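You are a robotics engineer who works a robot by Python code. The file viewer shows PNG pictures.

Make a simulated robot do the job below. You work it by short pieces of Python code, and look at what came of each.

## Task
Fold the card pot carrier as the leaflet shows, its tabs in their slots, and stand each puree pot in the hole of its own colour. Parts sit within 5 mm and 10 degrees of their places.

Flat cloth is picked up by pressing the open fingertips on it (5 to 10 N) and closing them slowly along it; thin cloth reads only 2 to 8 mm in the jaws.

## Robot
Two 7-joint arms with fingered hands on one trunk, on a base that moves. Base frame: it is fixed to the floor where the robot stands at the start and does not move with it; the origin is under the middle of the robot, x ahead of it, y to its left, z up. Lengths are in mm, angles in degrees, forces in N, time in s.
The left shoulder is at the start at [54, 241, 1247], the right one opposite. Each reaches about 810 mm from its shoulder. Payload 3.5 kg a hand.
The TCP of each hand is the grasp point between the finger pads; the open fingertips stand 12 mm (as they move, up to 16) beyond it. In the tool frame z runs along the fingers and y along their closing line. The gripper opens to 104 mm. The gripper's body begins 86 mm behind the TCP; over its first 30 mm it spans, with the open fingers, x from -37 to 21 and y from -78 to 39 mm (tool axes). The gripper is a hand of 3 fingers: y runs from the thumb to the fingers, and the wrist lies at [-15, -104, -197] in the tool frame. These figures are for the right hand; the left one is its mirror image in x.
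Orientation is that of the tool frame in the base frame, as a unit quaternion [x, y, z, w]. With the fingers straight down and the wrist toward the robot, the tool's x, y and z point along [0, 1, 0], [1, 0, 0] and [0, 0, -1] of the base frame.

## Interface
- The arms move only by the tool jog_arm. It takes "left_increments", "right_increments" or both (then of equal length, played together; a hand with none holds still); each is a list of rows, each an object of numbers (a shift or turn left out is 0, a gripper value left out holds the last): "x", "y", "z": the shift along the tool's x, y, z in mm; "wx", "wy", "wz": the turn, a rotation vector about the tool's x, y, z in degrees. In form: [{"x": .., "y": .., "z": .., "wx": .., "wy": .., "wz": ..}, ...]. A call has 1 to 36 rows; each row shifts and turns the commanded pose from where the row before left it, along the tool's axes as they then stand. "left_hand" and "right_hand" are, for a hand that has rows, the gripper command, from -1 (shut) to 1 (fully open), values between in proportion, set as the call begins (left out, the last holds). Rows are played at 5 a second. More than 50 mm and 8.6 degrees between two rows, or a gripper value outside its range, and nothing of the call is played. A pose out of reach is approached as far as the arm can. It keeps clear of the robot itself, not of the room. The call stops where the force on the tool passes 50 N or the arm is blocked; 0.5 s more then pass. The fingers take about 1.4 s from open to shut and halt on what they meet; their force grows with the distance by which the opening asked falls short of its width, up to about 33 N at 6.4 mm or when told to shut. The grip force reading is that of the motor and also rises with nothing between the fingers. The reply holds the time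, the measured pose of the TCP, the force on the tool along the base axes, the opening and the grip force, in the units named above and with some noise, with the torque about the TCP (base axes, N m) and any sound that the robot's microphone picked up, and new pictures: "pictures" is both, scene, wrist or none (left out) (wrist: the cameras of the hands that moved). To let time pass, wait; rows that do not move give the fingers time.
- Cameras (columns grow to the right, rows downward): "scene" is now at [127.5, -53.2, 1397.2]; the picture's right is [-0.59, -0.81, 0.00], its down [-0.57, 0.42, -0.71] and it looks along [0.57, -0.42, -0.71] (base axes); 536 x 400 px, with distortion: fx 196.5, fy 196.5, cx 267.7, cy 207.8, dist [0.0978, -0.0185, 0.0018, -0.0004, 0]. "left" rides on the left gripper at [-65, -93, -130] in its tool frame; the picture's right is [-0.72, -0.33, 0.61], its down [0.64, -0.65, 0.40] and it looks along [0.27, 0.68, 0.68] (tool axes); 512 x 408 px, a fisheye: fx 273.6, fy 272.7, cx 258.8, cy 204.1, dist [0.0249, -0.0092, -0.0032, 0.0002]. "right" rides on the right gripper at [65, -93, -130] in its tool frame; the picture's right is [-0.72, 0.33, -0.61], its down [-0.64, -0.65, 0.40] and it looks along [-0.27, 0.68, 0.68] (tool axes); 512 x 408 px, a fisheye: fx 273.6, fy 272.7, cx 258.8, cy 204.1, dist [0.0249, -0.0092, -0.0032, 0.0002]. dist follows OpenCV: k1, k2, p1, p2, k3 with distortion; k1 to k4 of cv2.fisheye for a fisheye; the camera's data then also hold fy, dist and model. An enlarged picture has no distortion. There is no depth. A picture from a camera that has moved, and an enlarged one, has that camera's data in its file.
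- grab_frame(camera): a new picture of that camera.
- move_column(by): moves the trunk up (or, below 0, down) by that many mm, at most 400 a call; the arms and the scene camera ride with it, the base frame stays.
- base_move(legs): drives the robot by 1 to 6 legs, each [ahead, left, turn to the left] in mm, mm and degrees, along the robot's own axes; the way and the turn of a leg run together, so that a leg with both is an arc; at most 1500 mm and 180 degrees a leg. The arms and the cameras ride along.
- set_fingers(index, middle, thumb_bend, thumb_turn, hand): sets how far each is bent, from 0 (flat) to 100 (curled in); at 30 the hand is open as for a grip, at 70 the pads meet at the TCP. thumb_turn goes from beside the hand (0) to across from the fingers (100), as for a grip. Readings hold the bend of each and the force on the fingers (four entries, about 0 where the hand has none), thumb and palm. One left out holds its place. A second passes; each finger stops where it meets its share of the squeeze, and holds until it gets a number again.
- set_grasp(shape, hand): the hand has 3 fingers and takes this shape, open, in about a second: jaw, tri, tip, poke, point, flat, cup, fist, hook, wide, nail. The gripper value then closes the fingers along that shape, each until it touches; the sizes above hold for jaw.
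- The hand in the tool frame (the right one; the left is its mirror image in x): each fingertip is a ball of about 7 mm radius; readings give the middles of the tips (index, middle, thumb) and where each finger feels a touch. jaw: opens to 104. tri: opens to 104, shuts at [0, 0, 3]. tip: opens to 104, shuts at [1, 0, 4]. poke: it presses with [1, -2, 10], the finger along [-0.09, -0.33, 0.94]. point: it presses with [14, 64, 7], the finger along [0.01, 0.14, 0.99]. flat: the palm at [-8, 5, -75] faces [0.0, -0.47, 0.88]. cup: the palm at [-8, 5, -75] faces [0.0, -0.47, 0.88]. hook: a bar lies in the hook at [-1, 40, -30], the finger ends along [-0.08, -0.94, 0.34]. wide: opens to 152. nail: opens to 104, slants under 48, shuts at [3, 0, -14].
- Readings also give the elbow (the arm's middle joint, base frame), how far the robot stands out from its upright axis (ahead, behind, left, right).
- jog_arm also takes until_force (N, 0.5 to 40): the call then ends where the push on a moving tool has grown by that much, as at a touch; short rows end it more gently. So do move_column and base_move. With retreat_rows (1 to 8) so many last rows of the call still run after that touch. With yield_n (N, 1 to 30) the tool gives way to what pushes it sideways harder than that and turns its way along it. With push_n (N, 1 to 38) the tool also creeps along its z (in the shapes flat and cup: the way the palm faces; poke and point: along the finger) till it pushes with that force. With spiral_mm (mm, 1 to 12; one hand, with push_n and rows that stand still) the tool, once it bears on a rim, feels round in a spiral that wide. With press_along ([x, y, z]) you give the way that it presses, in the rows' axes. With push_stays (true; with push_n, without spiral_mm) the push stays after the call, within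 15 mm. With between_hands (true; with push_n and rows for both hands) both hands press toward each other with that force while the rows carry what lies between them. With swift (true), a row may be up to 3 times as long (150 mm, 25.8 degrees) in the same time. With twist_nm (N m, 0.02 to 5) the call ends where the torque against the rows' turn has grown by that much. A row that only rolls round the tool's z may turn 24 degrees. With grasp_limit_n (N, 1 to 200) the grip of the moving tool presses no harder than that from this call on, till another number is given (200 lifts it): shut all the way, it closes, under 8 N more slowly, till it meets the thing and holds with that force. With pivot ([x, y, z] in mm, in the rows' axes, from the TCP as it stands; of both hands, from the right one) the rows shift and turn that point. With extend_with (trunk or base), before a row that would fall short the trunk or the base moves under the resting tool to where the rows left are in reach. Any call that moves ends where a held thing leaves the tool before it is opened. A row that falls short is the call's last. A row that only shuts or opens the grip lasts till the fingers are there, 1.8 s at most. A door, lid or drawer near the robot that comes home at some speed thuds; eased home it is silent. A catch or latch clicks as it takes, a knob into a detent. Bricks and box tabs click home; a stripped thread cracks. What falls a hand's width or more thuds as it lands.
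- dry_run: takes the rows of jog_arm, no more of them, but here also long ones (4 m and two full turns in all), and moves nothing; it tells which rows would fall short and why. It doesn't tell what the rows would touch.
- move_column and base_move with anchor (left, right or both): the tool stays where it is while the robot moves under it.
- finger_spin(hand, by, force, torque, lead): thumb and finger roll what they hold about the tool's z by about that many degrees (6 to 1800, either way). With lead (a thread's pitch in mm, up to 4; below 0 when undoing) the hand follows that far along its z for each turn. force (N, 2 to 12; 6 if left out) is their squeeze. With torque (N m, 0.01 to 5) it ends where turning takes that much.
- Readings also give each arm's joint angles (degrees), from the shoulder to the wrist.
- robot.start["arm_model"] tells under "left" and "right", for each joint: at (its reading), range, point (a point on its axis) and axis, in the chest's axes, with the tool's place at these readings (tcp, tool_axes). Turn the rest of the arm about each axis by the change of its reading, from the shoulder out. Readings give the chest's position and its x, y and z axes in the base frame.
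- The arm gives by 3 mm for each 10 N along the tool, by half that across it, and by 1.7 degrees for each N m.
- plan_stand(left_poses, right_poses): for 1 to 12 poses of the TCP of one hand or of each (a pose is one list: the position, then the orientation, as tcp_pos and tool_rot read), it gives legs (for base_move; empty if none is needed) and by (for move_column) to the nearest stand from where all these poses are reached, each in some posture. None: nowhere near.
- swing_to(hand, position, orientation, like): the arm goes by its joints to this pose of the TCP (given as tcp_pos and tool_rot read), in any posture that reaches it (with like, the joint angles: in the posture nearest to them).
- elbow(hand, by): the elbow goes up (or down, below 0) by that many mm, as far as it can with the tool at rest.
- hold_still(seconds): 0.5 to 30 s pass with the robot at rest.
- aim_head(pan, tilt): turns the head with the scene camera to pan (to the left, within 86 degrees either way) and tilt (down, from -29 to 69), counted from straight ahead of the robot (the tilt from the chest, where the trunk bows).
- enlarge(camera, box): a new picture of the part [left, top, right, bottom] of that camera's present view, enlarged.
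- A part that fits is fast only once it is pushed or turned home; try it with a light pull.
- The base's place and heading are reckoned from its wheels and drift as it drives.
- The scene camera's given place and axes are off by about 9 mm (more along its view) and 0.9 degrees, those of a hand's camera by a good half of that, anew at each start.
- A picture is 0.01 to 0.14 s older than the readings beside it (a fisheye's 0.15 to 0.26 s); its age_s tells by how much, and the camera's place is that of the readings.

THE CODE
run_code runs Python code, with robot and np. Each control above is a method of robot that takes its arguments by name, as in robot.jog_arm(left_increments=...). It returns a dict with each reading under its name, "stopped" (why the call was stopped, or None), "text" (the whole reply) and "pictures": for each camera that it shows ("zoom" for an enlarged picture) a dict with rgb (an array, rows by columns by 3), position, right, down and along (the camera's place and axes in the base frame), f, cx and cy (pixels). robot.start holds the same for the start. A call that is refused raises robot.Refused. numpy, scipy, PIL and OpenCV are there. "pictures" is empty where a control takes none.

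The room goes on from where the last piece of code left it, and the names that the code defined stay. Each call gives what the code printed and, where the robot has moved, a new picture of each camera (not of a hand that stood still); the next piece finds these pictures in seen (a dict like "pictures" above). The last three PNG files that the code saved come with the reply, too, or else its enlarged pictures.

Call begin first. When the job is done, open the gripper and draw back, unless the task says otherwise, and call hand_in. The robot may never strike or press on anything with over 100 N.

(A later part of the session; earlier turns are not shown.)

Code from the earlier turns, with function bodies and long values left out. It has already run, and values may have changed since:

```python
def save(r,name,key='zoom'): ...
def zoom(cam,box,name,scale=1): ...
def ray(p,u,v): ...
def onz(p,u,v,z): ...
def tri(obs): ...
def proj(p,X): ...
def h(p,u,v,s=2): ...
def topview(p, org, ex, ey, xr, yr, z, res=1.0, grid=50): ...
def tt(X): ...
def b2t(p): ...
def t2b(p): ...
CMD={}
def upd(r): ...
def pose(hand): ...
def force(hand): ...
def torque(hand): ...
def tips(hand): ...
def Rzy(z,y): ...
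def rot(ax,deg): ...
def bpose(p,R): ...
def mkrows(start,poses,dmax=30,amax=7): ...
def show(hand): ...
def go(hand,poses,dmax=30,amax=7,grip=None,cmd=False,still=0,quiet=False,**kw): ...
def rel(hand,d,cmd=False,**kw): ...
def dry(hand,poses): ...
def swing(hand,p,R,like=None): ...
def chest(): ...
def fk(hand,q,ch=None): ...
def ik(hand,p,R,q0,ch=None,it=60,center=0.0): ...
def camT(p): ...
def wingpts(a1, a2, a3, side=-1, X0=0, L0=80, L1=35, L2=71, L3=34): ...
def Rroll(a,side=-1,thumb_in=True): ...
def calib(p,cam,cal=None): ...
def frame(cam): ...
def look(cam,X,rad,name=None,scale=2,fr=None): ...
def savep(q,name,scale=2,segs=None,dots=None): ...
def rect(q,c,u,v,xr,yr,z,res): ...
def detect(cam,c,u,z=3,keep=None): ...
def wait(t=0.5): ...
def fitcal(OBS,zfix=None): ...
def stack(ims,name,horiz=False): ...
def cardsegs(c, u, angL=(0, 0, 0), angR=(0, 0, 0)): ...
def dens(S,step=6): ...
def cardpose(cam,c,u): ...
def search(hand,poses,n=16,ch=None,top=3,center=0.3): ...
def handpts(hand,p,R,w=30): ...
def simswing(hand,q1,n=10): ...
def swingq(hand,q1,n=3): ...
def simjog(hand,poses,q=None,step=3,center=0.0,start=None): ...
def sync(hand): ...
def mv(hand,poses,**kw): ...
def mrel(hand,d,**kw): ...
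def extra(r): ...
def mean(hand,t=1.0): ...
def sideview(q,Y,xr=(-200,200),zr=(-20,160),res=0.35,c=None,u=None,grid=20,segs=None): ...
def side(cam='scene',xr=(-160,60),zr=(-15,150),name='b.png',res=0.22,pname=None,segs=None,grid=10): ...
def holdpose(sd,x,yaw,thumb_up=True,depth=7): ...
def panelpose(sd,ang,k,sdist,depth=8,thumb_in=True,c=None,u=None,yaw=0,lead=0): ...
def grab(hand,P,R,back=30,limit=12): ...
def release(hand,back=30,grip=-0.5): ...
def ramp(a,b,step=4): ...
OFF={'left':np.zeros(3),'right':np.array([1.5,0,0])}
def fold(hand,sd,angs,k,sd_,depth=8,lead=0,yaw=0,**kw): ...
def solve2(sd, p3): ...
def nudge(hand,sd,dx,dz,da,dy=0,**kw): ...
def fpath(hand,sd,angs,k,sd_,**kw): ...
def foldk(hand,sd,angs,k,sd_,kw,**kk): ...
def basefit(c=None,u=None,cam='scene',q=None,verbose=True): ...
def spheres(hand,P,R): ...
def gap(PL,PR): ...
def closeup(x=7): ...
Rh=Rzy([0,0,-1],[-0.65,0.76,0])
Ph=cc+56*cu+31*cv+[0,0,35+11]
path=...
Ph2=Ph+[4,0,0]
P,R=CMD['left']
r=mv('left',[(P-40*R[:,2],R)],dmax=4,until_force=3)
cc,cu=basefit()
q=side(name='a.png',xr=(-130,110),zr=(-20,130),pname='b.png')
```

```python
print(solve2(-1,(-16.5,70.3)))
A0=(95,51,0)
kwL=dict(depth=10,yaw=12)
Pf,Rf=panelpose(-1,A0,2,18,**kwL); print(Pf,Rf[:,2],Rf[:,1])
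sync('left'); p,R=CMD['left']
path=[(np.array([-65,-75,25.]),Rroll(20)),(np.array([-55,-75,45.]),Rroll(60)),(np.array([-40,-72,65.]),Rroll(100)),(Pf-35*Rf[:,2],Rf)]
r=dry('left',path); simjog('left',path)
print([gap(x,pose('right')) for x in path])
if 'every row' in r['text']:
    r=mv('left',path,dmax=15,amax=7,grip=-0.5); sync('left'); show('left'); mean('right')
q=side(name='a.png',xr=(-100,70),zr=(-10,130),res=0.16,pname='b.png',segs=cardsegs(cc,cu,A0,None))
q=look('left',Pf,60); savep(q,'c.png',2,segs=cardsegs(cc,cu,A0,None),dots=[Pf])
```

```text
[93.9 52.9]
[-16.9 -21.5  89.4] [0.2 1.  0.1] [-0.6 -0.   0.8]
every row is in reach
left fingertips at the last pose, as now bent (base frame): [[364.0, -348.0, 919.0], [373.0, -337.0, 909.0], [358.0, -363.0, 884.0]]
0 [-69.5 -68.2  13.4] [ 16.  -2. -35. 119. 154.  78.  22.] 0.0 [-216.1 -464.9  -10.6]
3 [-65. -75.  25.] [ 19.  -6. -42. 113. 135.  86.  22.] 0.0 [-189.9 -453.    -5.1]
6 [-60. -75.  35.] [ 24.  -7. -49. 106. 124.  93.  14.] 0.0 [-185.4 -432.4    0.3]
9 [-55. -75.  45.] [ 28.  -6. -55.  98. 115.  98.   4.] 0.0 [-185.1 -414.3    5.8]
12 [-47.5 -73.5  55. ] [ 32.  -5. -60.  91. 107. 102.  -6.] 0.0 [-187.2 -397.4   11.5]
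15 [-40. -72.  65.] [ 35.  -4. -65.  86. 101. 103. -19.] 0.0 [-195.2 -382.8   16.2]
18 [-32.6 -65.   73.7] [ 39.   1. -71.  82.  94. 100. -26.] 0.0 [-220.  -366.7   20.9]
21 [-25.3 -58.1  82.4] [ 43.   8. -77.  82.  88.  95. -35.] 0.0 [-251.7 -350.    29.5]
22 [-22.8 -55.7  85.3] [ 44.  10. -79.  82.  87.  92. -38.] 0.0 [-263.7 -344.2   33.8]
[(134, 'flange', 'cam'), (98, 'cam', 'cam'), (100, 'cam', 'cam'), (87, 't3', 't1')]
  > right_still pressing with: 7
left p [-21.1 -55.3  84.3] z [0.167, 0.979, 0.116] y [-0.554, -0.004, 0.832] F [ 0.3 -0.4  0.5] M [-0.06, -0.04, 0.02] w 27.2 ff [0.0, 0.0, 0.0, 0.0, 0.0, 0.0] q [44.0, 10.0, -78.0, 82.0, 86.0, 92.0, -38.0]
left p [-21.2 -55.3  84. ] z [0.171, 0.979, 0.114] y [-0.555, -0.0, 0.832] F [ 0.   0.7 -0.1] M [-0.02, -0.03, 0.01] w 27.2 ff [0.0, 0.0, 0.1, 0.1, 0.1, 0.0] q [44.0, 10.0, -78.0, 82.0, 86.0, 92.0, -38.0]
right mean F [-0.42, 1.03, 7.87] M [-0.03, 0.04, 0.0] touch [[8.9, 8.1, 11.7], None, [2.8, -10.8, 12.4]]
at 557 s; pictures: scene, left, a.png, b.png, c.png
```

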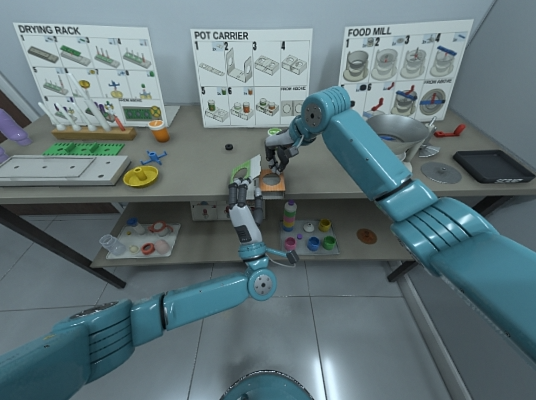

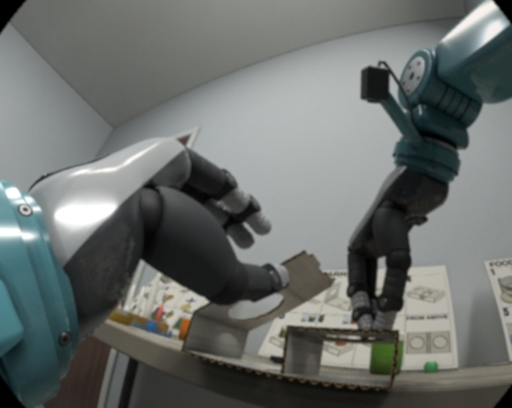

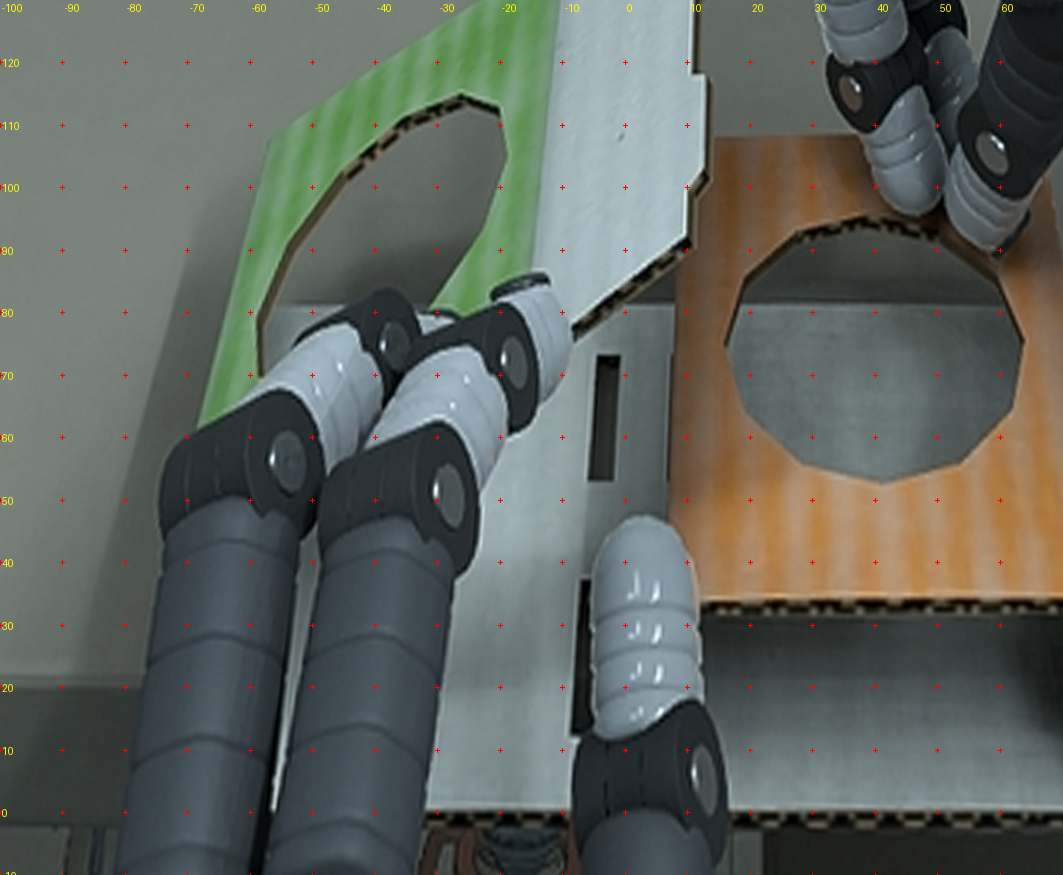

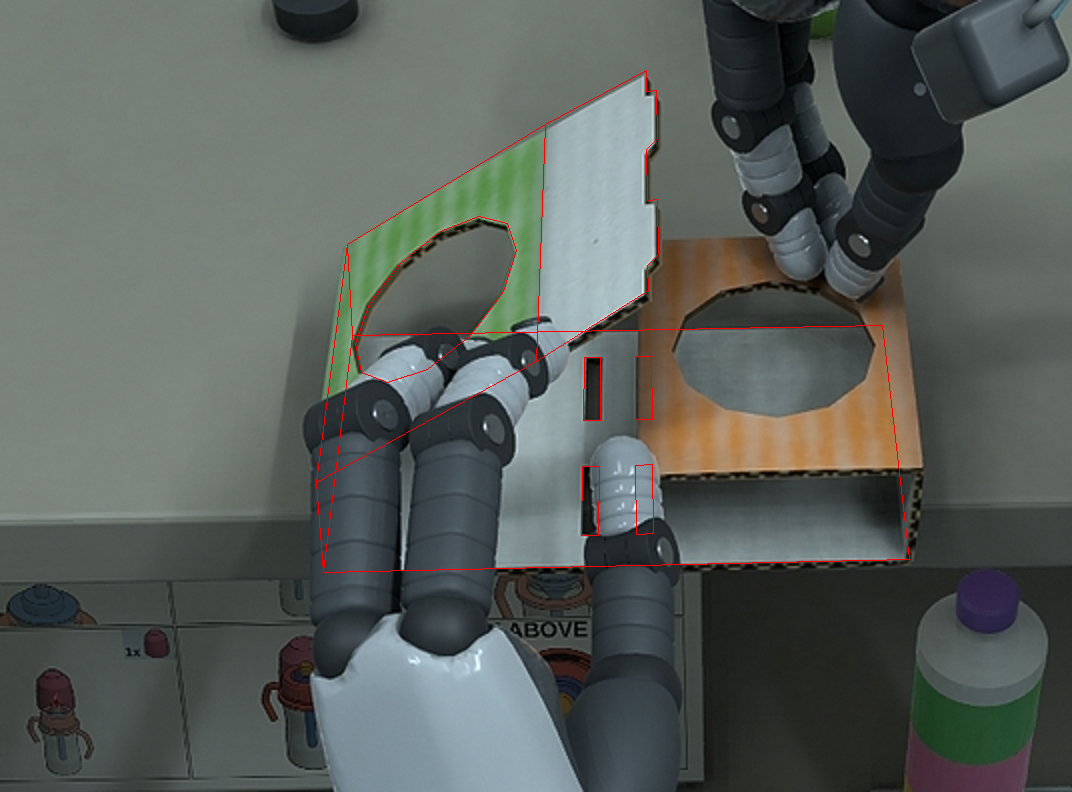

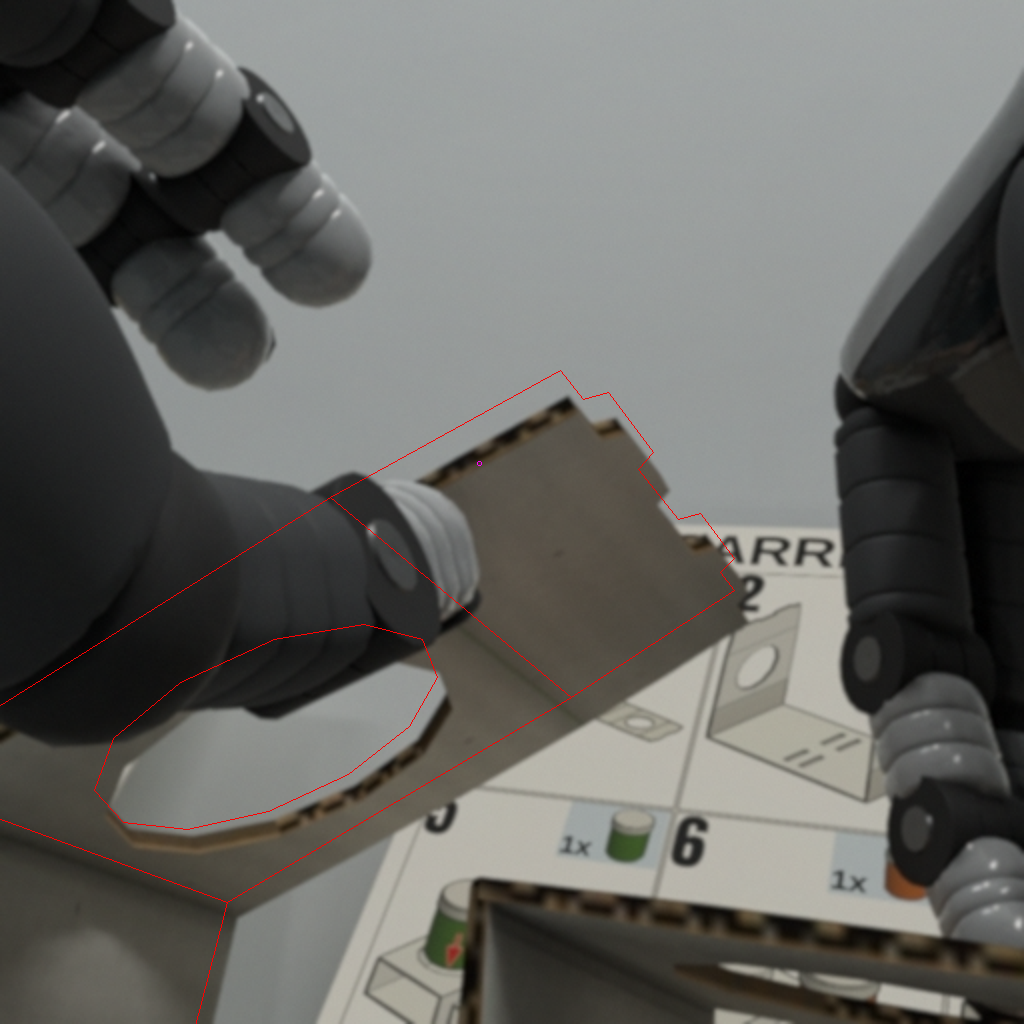

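```python
kwL=dict(depth=8.5,yaw=5); S=21
Pf,Rf=panelpose(-1,A0,2,S,**kwL)
OFF['left']=np.array([1.0,0,-2.0])
angs=[(95,51,a) for a in range(0,126,10)]+[(95,51,125)]
pp=fpath('left',-1,angs,2,S,**kwL)
r=dry('left',pp); simjog('left',pp)
print([gap(x,pose('right'))[0] for x in pp])
if 'every row' in r['text']:
    ok=grab('left',*pp[0],back=25,limit=24); show('left'); mean('right')
q=look('scene',cc+[-10,-20,50],90); savep(q,'a.png',2,segs=cardsegs(cc,cu,A0,None))
q=look('left',Pf,60); savep(q,'b.png',2)
q=look('right',cc+[-10,0,50],80); savep(q,'c.png',2)
```

```text
every row is in reach
left fingertips at the last pose, as now bent (base frame): [[389.0, -375.0, 866.0], [390.0, -376.0, 882.0], [405.0, -337.0, 872.0]]
0 [-17.3 -39.2  86.5] [ 45.   7. -76.  79.  89.  92. -40.] 0.0 [-246.5 -340.    35.9]
3 [-11.6 -23.   85.9] [ 47.   7. -77.  77.  89.  88. -49.] 0.0 [-246.1 -330.9   42.1]
6 [-10.1 -23.   80.6] [ 49.  12. -80.  80.  88.  83. -59.] 0.0 [-272.4 -325.8   47.6]
9 [ -9.9 -23.   75.1] [ 51.  17. -83.  85.  88.  76. -70.] 0.0 [-299.7 -321.1   56.3]
12 [-11.3 -23.   69.8] [ 53.  22. -85.  90.  90.  68. -82.] 0.0 [-326.5 -316.9   68.1]
15 [-13.8 -23.   65. ] [ 55.  27. -86.  96.  94.  60. -95.] 0.0 [-350.8 -313.4   82.2]
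18 [-17.6 -23.   61.1] [  58.   31.  -87.  101.  102.   52. -111.] 0.0 [-371.6 -309.9   98.1]
21 [-22.3 -23.   58.1] [  62.   35.  -89.  106.  115.   46. -131.] 0.0 [-387.2 -303.5  116.9]
24 [-27.5 -23.   56.7] [  69.   37.  -93.  111.  132.   44. -152.] 0.0 [-396.3 -290.3  143.3]
26 [-31.2 -23.   56.3] [  75.   37.  -98.  113.  144.   46. -165.] 0.0 [-397.6 -278.   165.3]
[61, 59, 57, 57, 58, 59, 60, 61, 63, 64, 66, 69, 71, 71]
STOPPED: stopped in row 1 (right hand): the held thing left the tool; the commanded pose is now the measured one
  > right_still pressing with: 7
  > right_still pressing with: 7
  > right_still pressing with: 7
  > right_still pressing with: 7
left p [-13.5 -23.   90.2] z [0.066, 0.997, 0.048] y [-0.56, -0.002, 0.828] F [0.2 1.7 0.2] M [0.03, -0.01, 0.06] w 0.5 ff [15.0, 7.9, 0.1, 0.1, 22.9, 0.0] q [46.0, 3.0, -73.0, 75.0, 90.0, 91.0, -42.0]
left mean F [0.35, 1.22, 0.25] M [-0.01, 0.02, -0.01] touch [[-5.6, 0.9, 3.8], [11.8, 2.6, 2.9], [-0.2, -1.7, 2.7]]
left p [-13.4 -23.1  90.1] z [0.066, 0.997, 0.048] y [-0.56, -0.002, 0.828] F [ 0.2  0.7 -0.1] M [-0.01, 0.02, -0.01] w 0.5 ff [15.0, 7.8, 0.0, 0.1, 22.8, 0.0] q [46.0, 3.0, -73.0, 75.0, 90.0, 91.0, -42.0]
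right mean F [0.64, -1.22, 6.96] M [-0.07, -0.1, -0.02] touch [None, None, [3.0, -11.6, 12.0]]
at 565 s; pictures: scene, left, a.png, b.png, c.png
```

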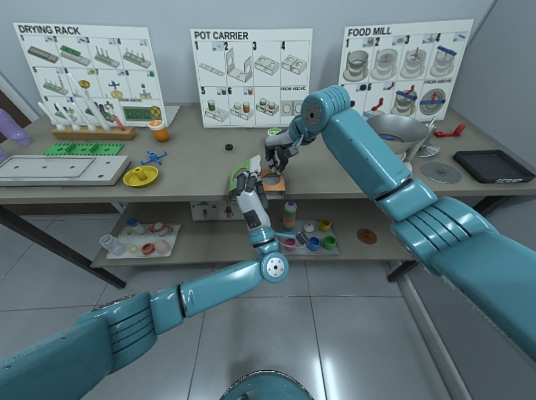

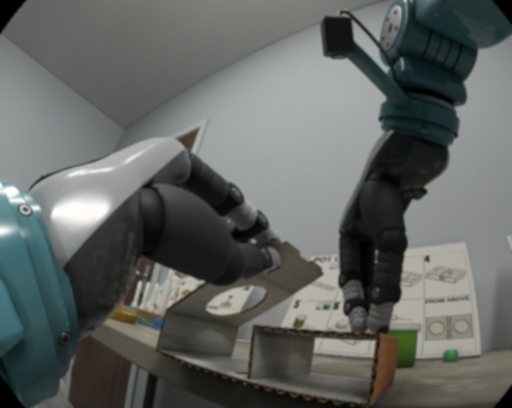

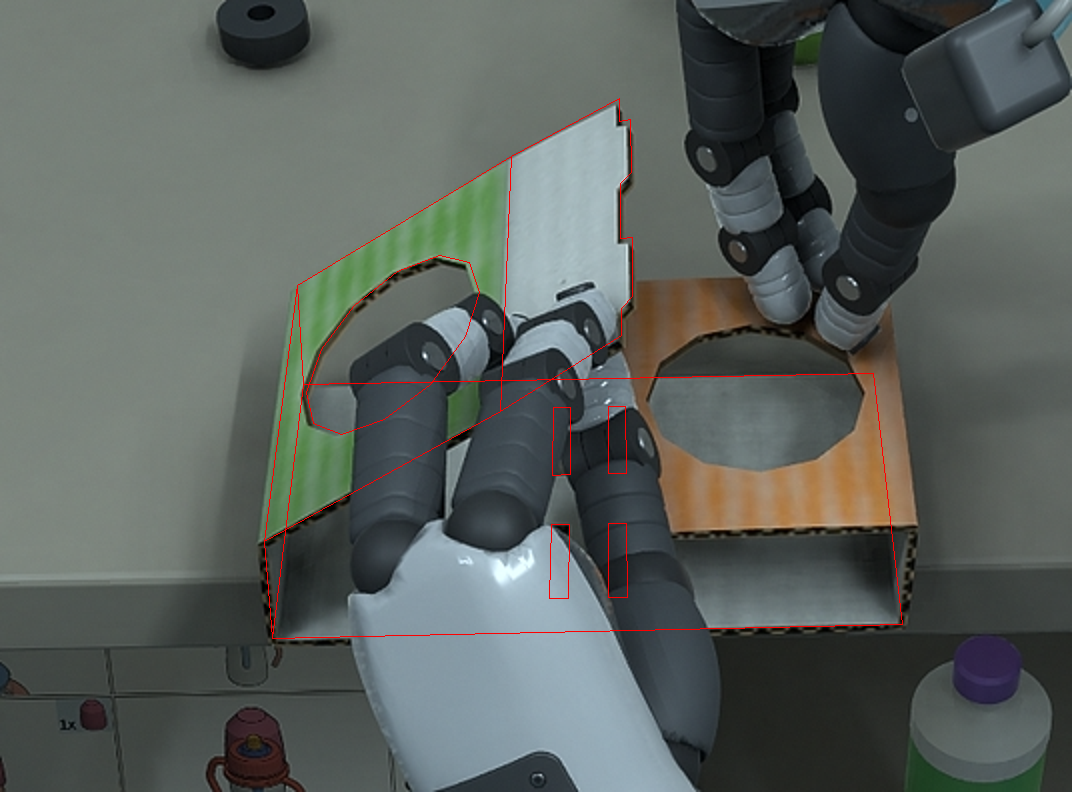

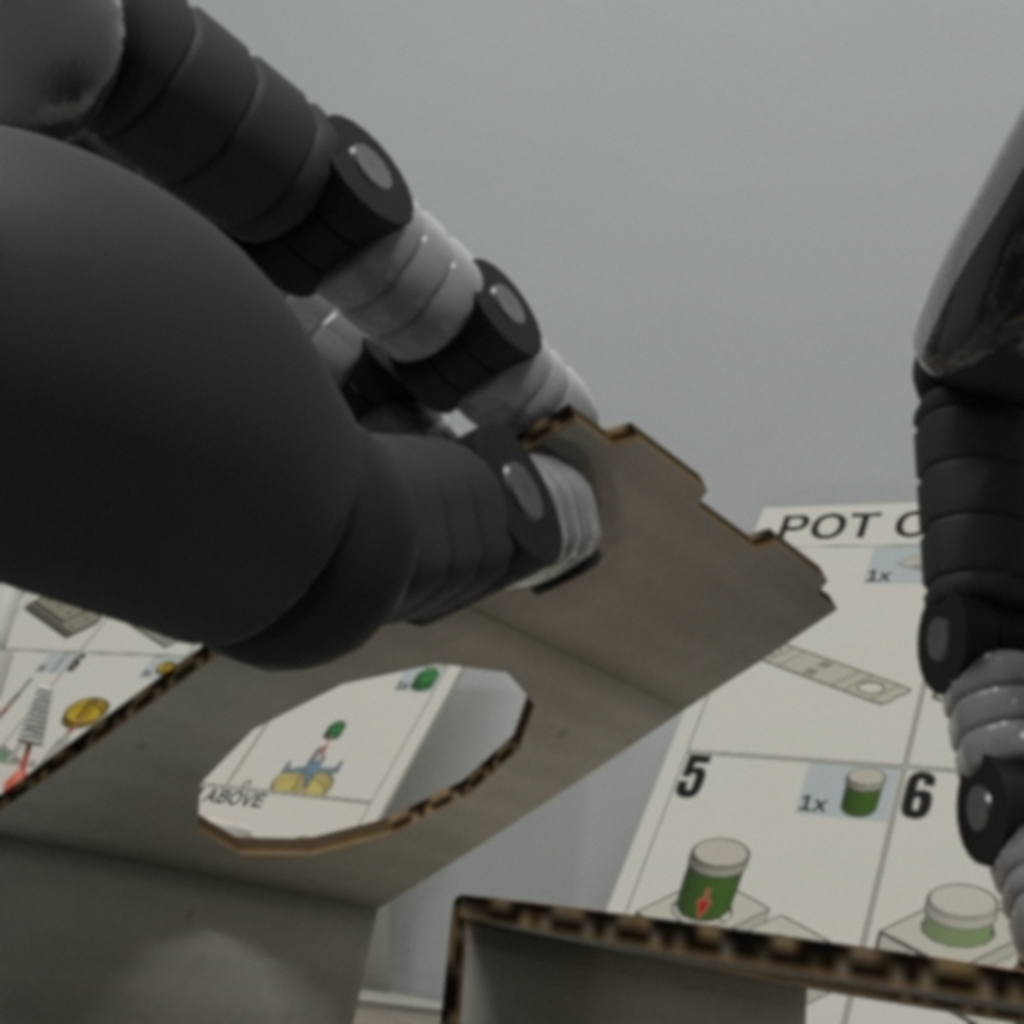

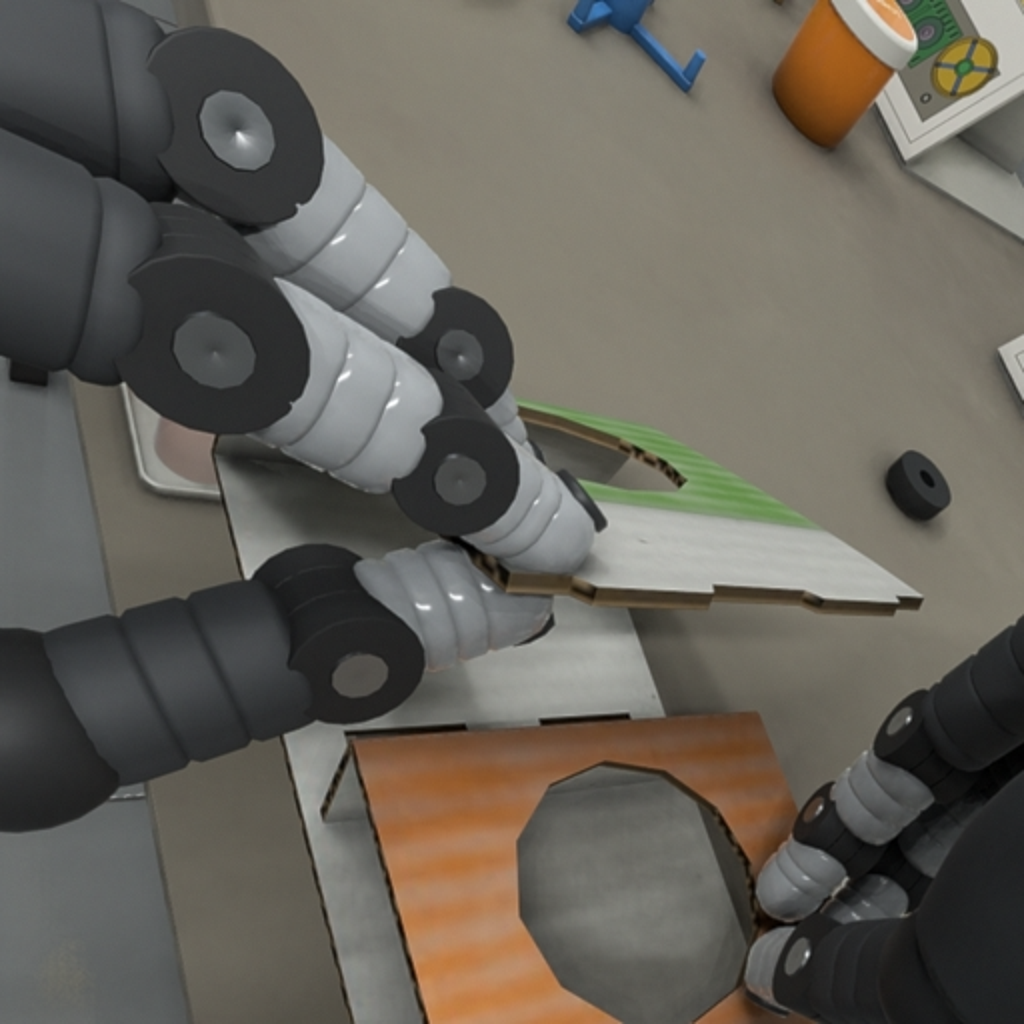

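```python
def pics(A=None):
    q=side(name='a.png',xr=(-100,70),zr=(-10,130),res=0.16)
    q=look('left',cc+[-20,-20,45],80); savep(q,'b.png',2,segs=None if A is None else cardsegs(cc,cu,A,None))
    q=look('right',cc+[-10,0,40],80); savep(q,'c.png',2,segs=None if A is None else cardsegs(cc,cu,A,None))
r=foldk('left',-1,ramp(A0,(95,51,45),4),2,S,kwL,dmax=3,amax=4); mean('right')
pics((95,51,45))
```

```text
> right_still pressing with: 7
left p [ -9.4 -22.1  73.5] z [0.082, 0.997, -0.017] y [0.19, 0.001, 0.982] F [ 1.9  1.6 -0.9] M [-0.0, -0.1, -0.03] w 0.5 ff [18.2, 3.1, 0.1, 0.1, 21.7, 0.0] q [51.0, 18.0, -82.0, 86.0, 88.0, 73.0, -74.0]
left mean F [2.03, 1.42, 0.22] M [0.06, -0.07, -0.01] touch [[-5.9, 3.0, 5.3], [10.0, -1.1, 2.7], [0.3, -0.9, 2.6]]
right mean F [-1.52, -0.73, 7.03] M [-0.06, -0.01, -0.05] touch [None, None, [2.5, -12.0, 12.1]]
at 570 s; pictures: scene, right, left, a.png, b.png, c.png
```

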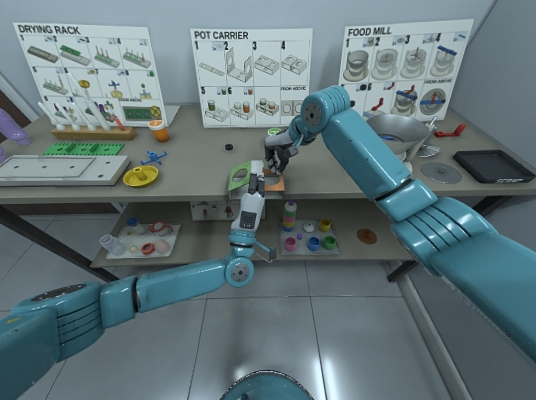

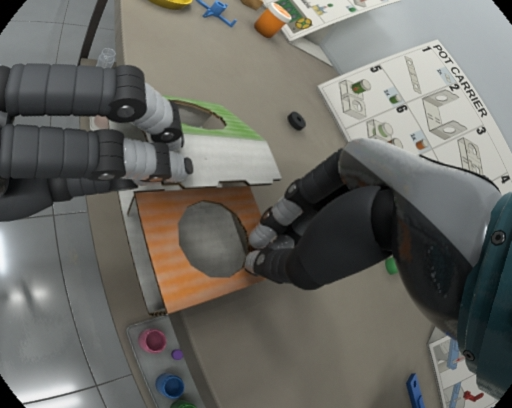

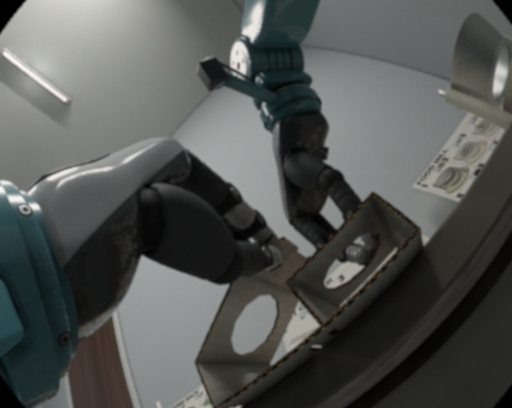

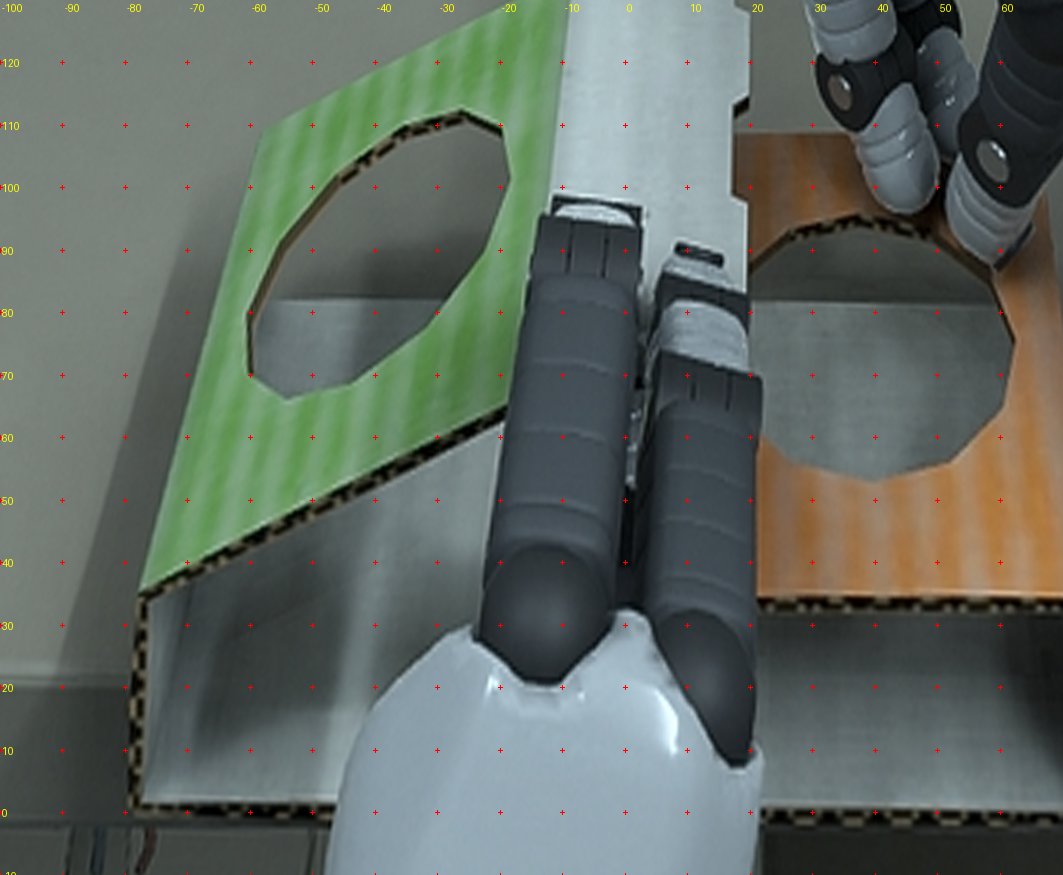

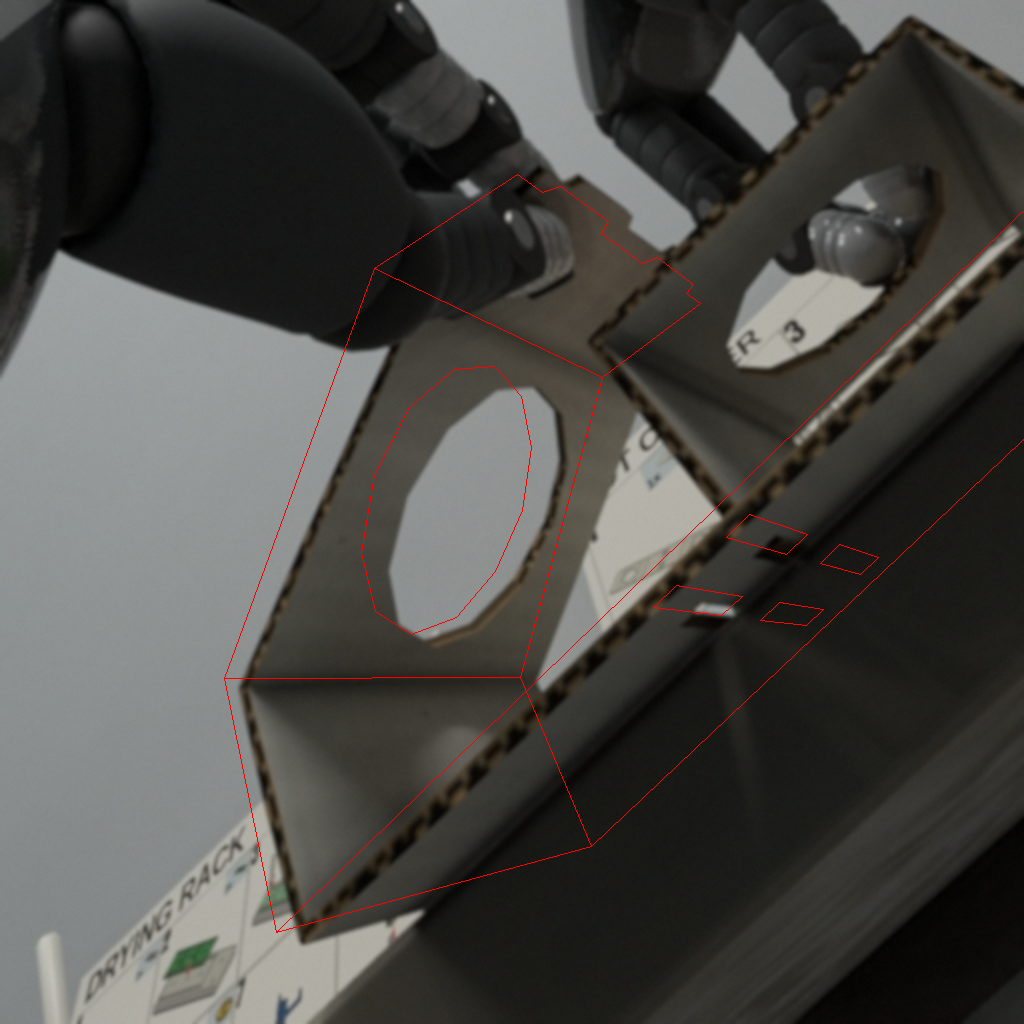

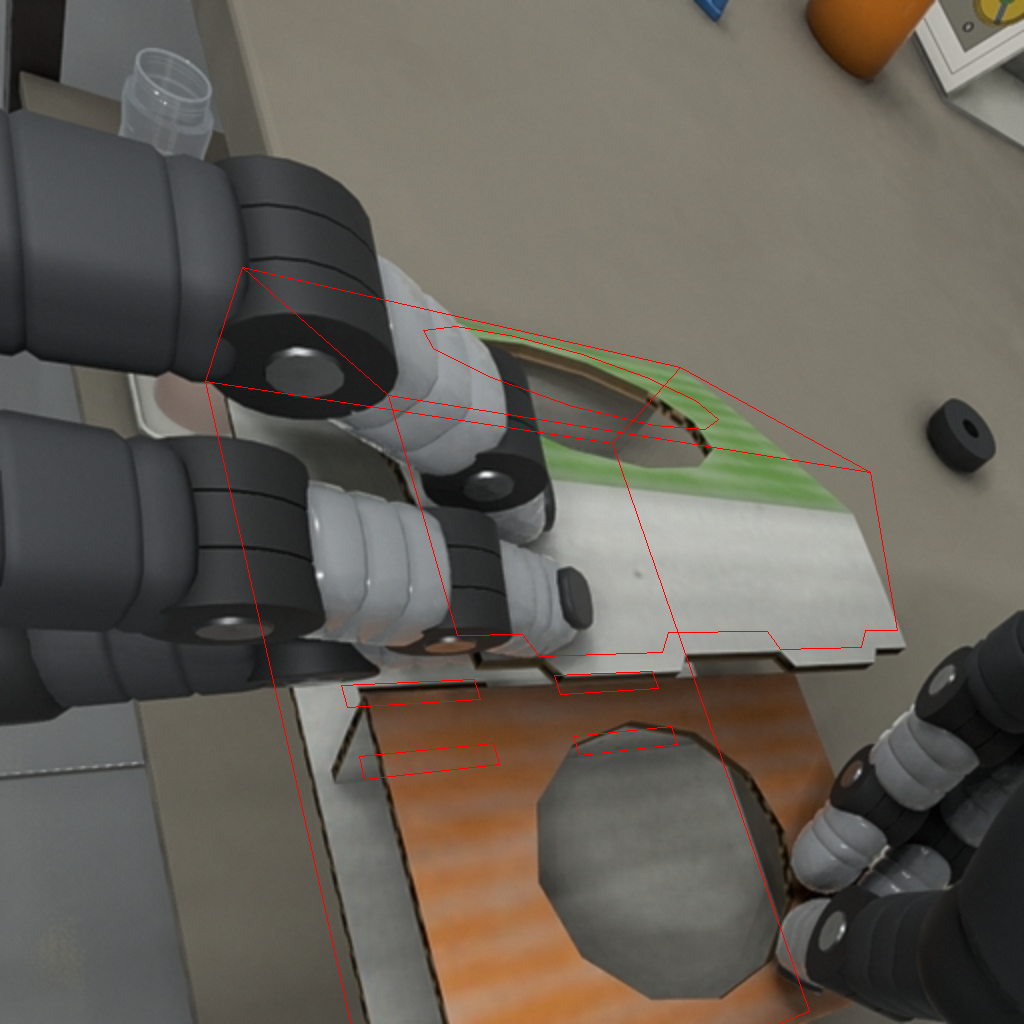

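```python
r=foldk('left',-1,ramp((95,51,45),(95,50,95),4),2,S,kwL,dmax=3,amax=4); mean('right')
pics((95,50,85))
```

```text
> right_still pressing with: 7
left p [-20.7 -22.7  58.6] z [0.042, 0.997, -0.072] y [0.865, 0.0, 0.502] F [ 1.5  0.4 -0.4] M [0.01, -0.04, 0.0] w 0.5 ff [16.9, 5.3, 0.0, 0.0, 21.5, 0.0] q [60.0, 33.0, -88.0, 104.0, 108.0, 48.0, -122.0]
left mean F [1.03, 1.12, 0.06] M [0.07, -0.06, -0.03] touch [[-5.1, 2.5, 4.9], [9.7, 0.9, 3.8], [0.6, -1.0, 3.0]]
right mean F [-1.2, -1.79, 5.76] M [-0.1, -0.03, 0.0] touch [None, None, [2.8, -12.0, 12.6]]
at 575 s; pictures: scene, left, a.png, b.png, c.png
```

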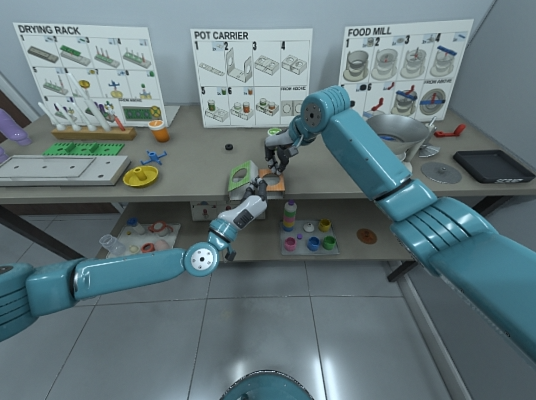

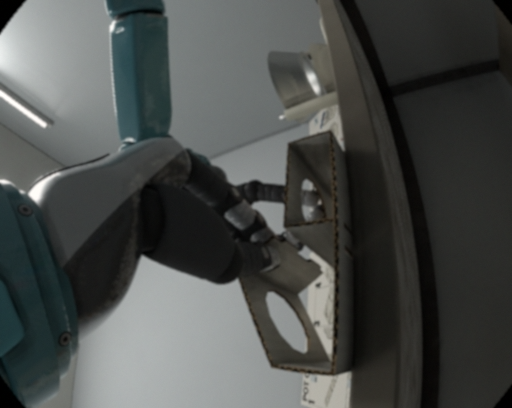

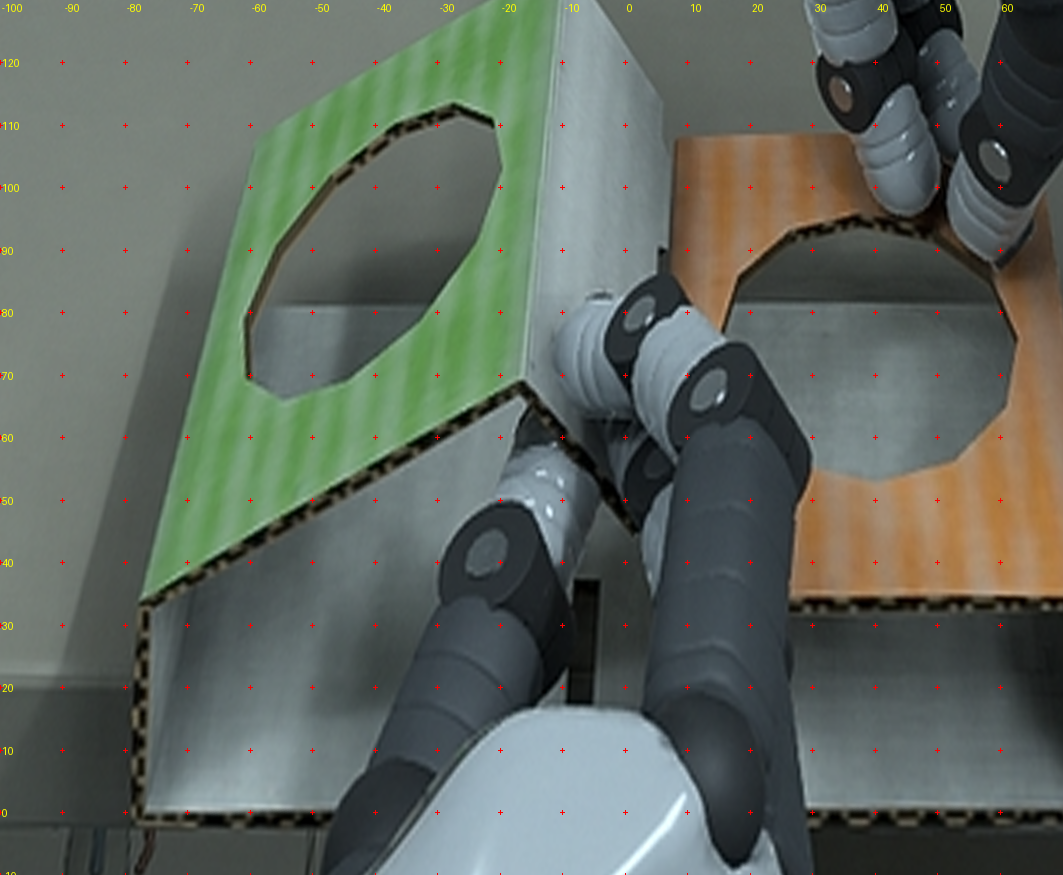

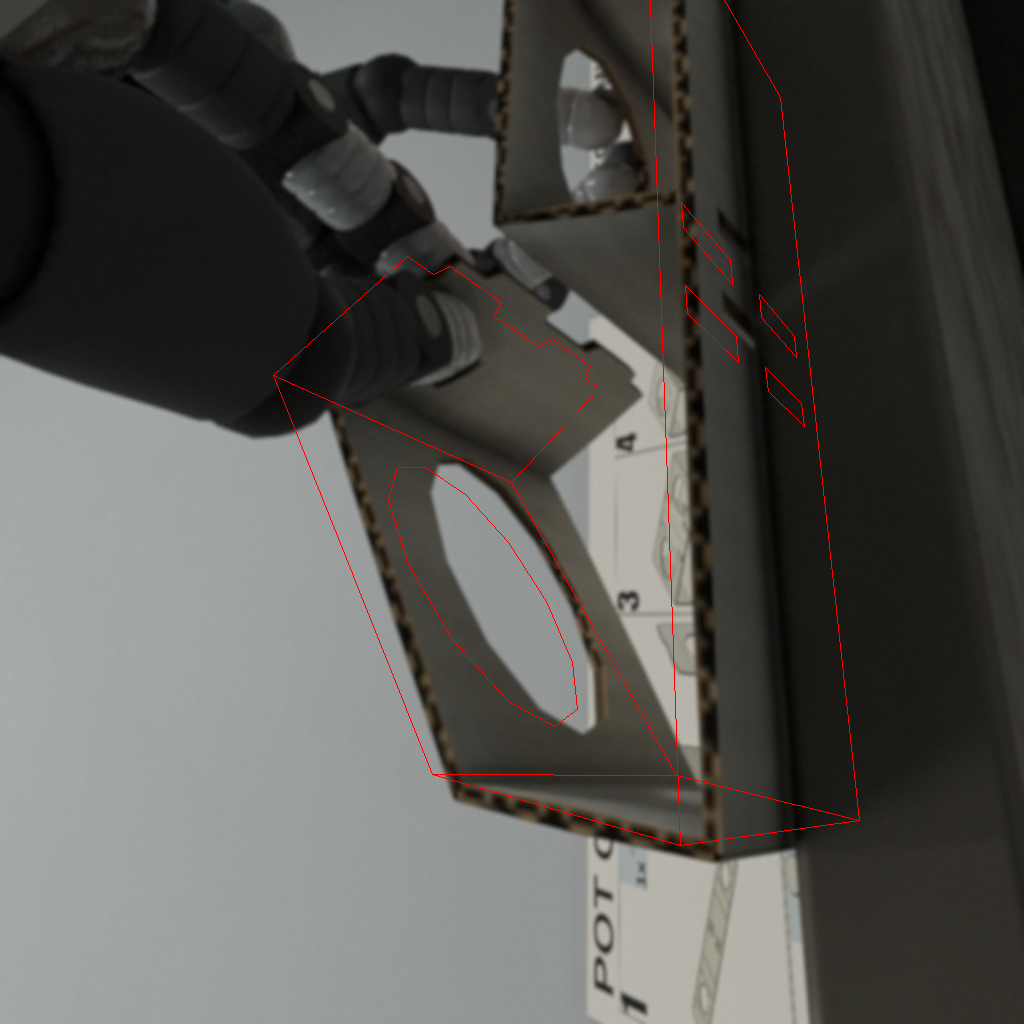

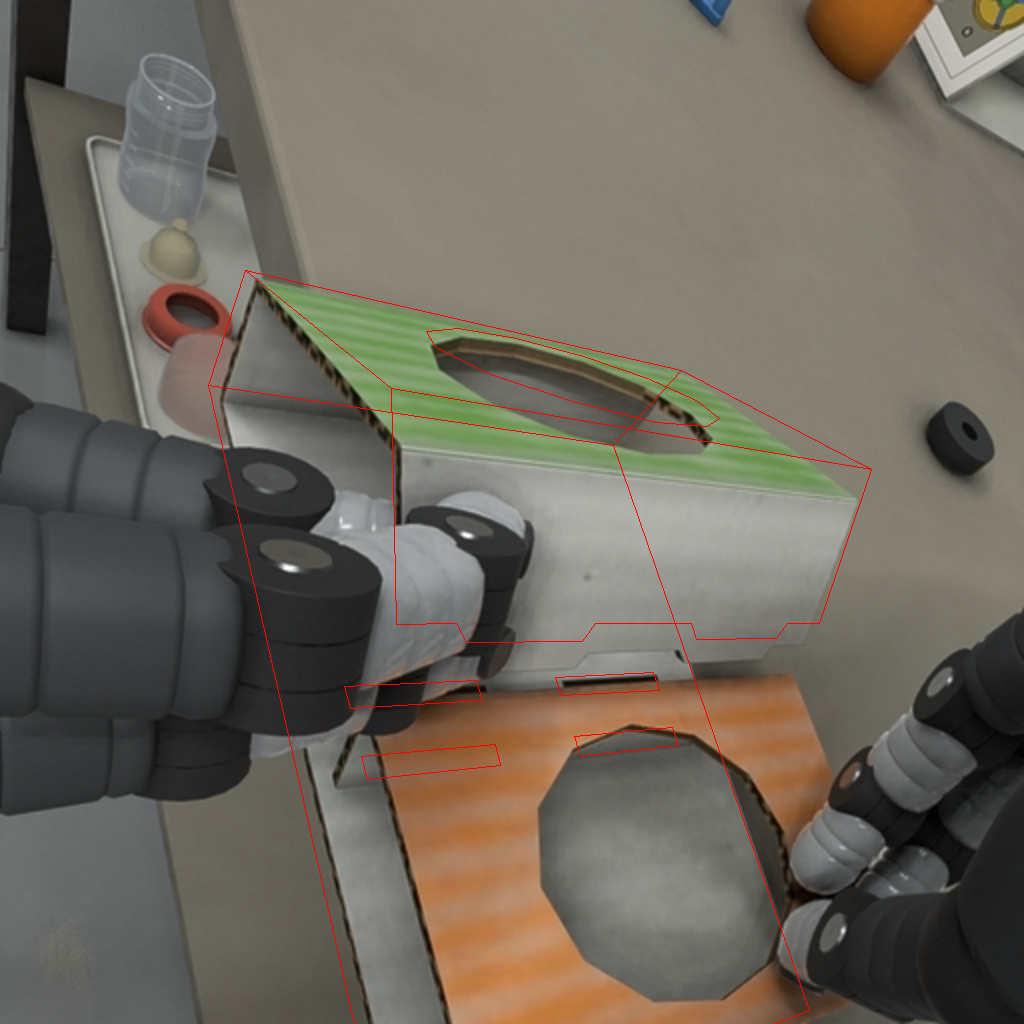

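```python
print([j['range'] for j in robot.start['arm_model']['left']['joints']] if 'joints' in robot.start['arm_model']['left'] else robot.start['arm_model']['left'].keys())
angs=ramp((95,50,95),(95,47,125),4)
angs2=ramp((95,47,125),(95,47,142),4)
r=dry('left',fpath('left',-1,angs+angs2,2,S,**kwL))
r=dry('left',fpath('left',-1,angs,2,S,**kwL))
if 'every row' in r['text']:
    r=foldk('left',-1,angs,2,S,kwL,dmax=3,amax=3); mean('right')
pics()
```

```text
dict_keys(['at', 'range', 'point', 'axis', 'slides', 'tcp', 'tool_axes'])
every row is in reach
left fingertips at the last pose, as now bent (base frame): [[397.0, -356.0, 870.0], [397.0, -359.0, 885.0], [400.0, -346.0, 877.0]]
every row is in reach
left fingertips at the last pose, as now bent (base frame): [[394.0, -363.0, 871.0], [396.0, -362.0, 887.0], [398.0, -351.0, 876.0]]
  > right_still pressing with: 7
left p [-31.3 -23.4  59.4] z [0.001, 0.996, -0.085] y [0.998, 0.004, 0.055] F [ 0.9  0.7 -0.1] M [0.03, -0.03, -0.04] w 0.5 ff [16.4, 5.7, 0.0, 0.0, 21.4, 0.0] q [72.0, 38.0, -96.0, 113.0, 139.0, 45.0, -160.0]
left mean F [0.71, 0.31, 0.1] M [-0.02, -0.05, -0.03] touch [[-4.9, 3.4, 3.7], [11.1, 1.2, 3.9], [1.0, -1.5, 2.7]]
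right mean F [-0.79, 0.26, 7.36] M [-0.0, 0.01, -0.01] touch [[10.1, 8.6, 12.0], [-7.1, 6.1, 12.1], [3.2, -12.8, 12.5]]
at 581 s; pictures: scene, left, a.png, b.png, c.png
```

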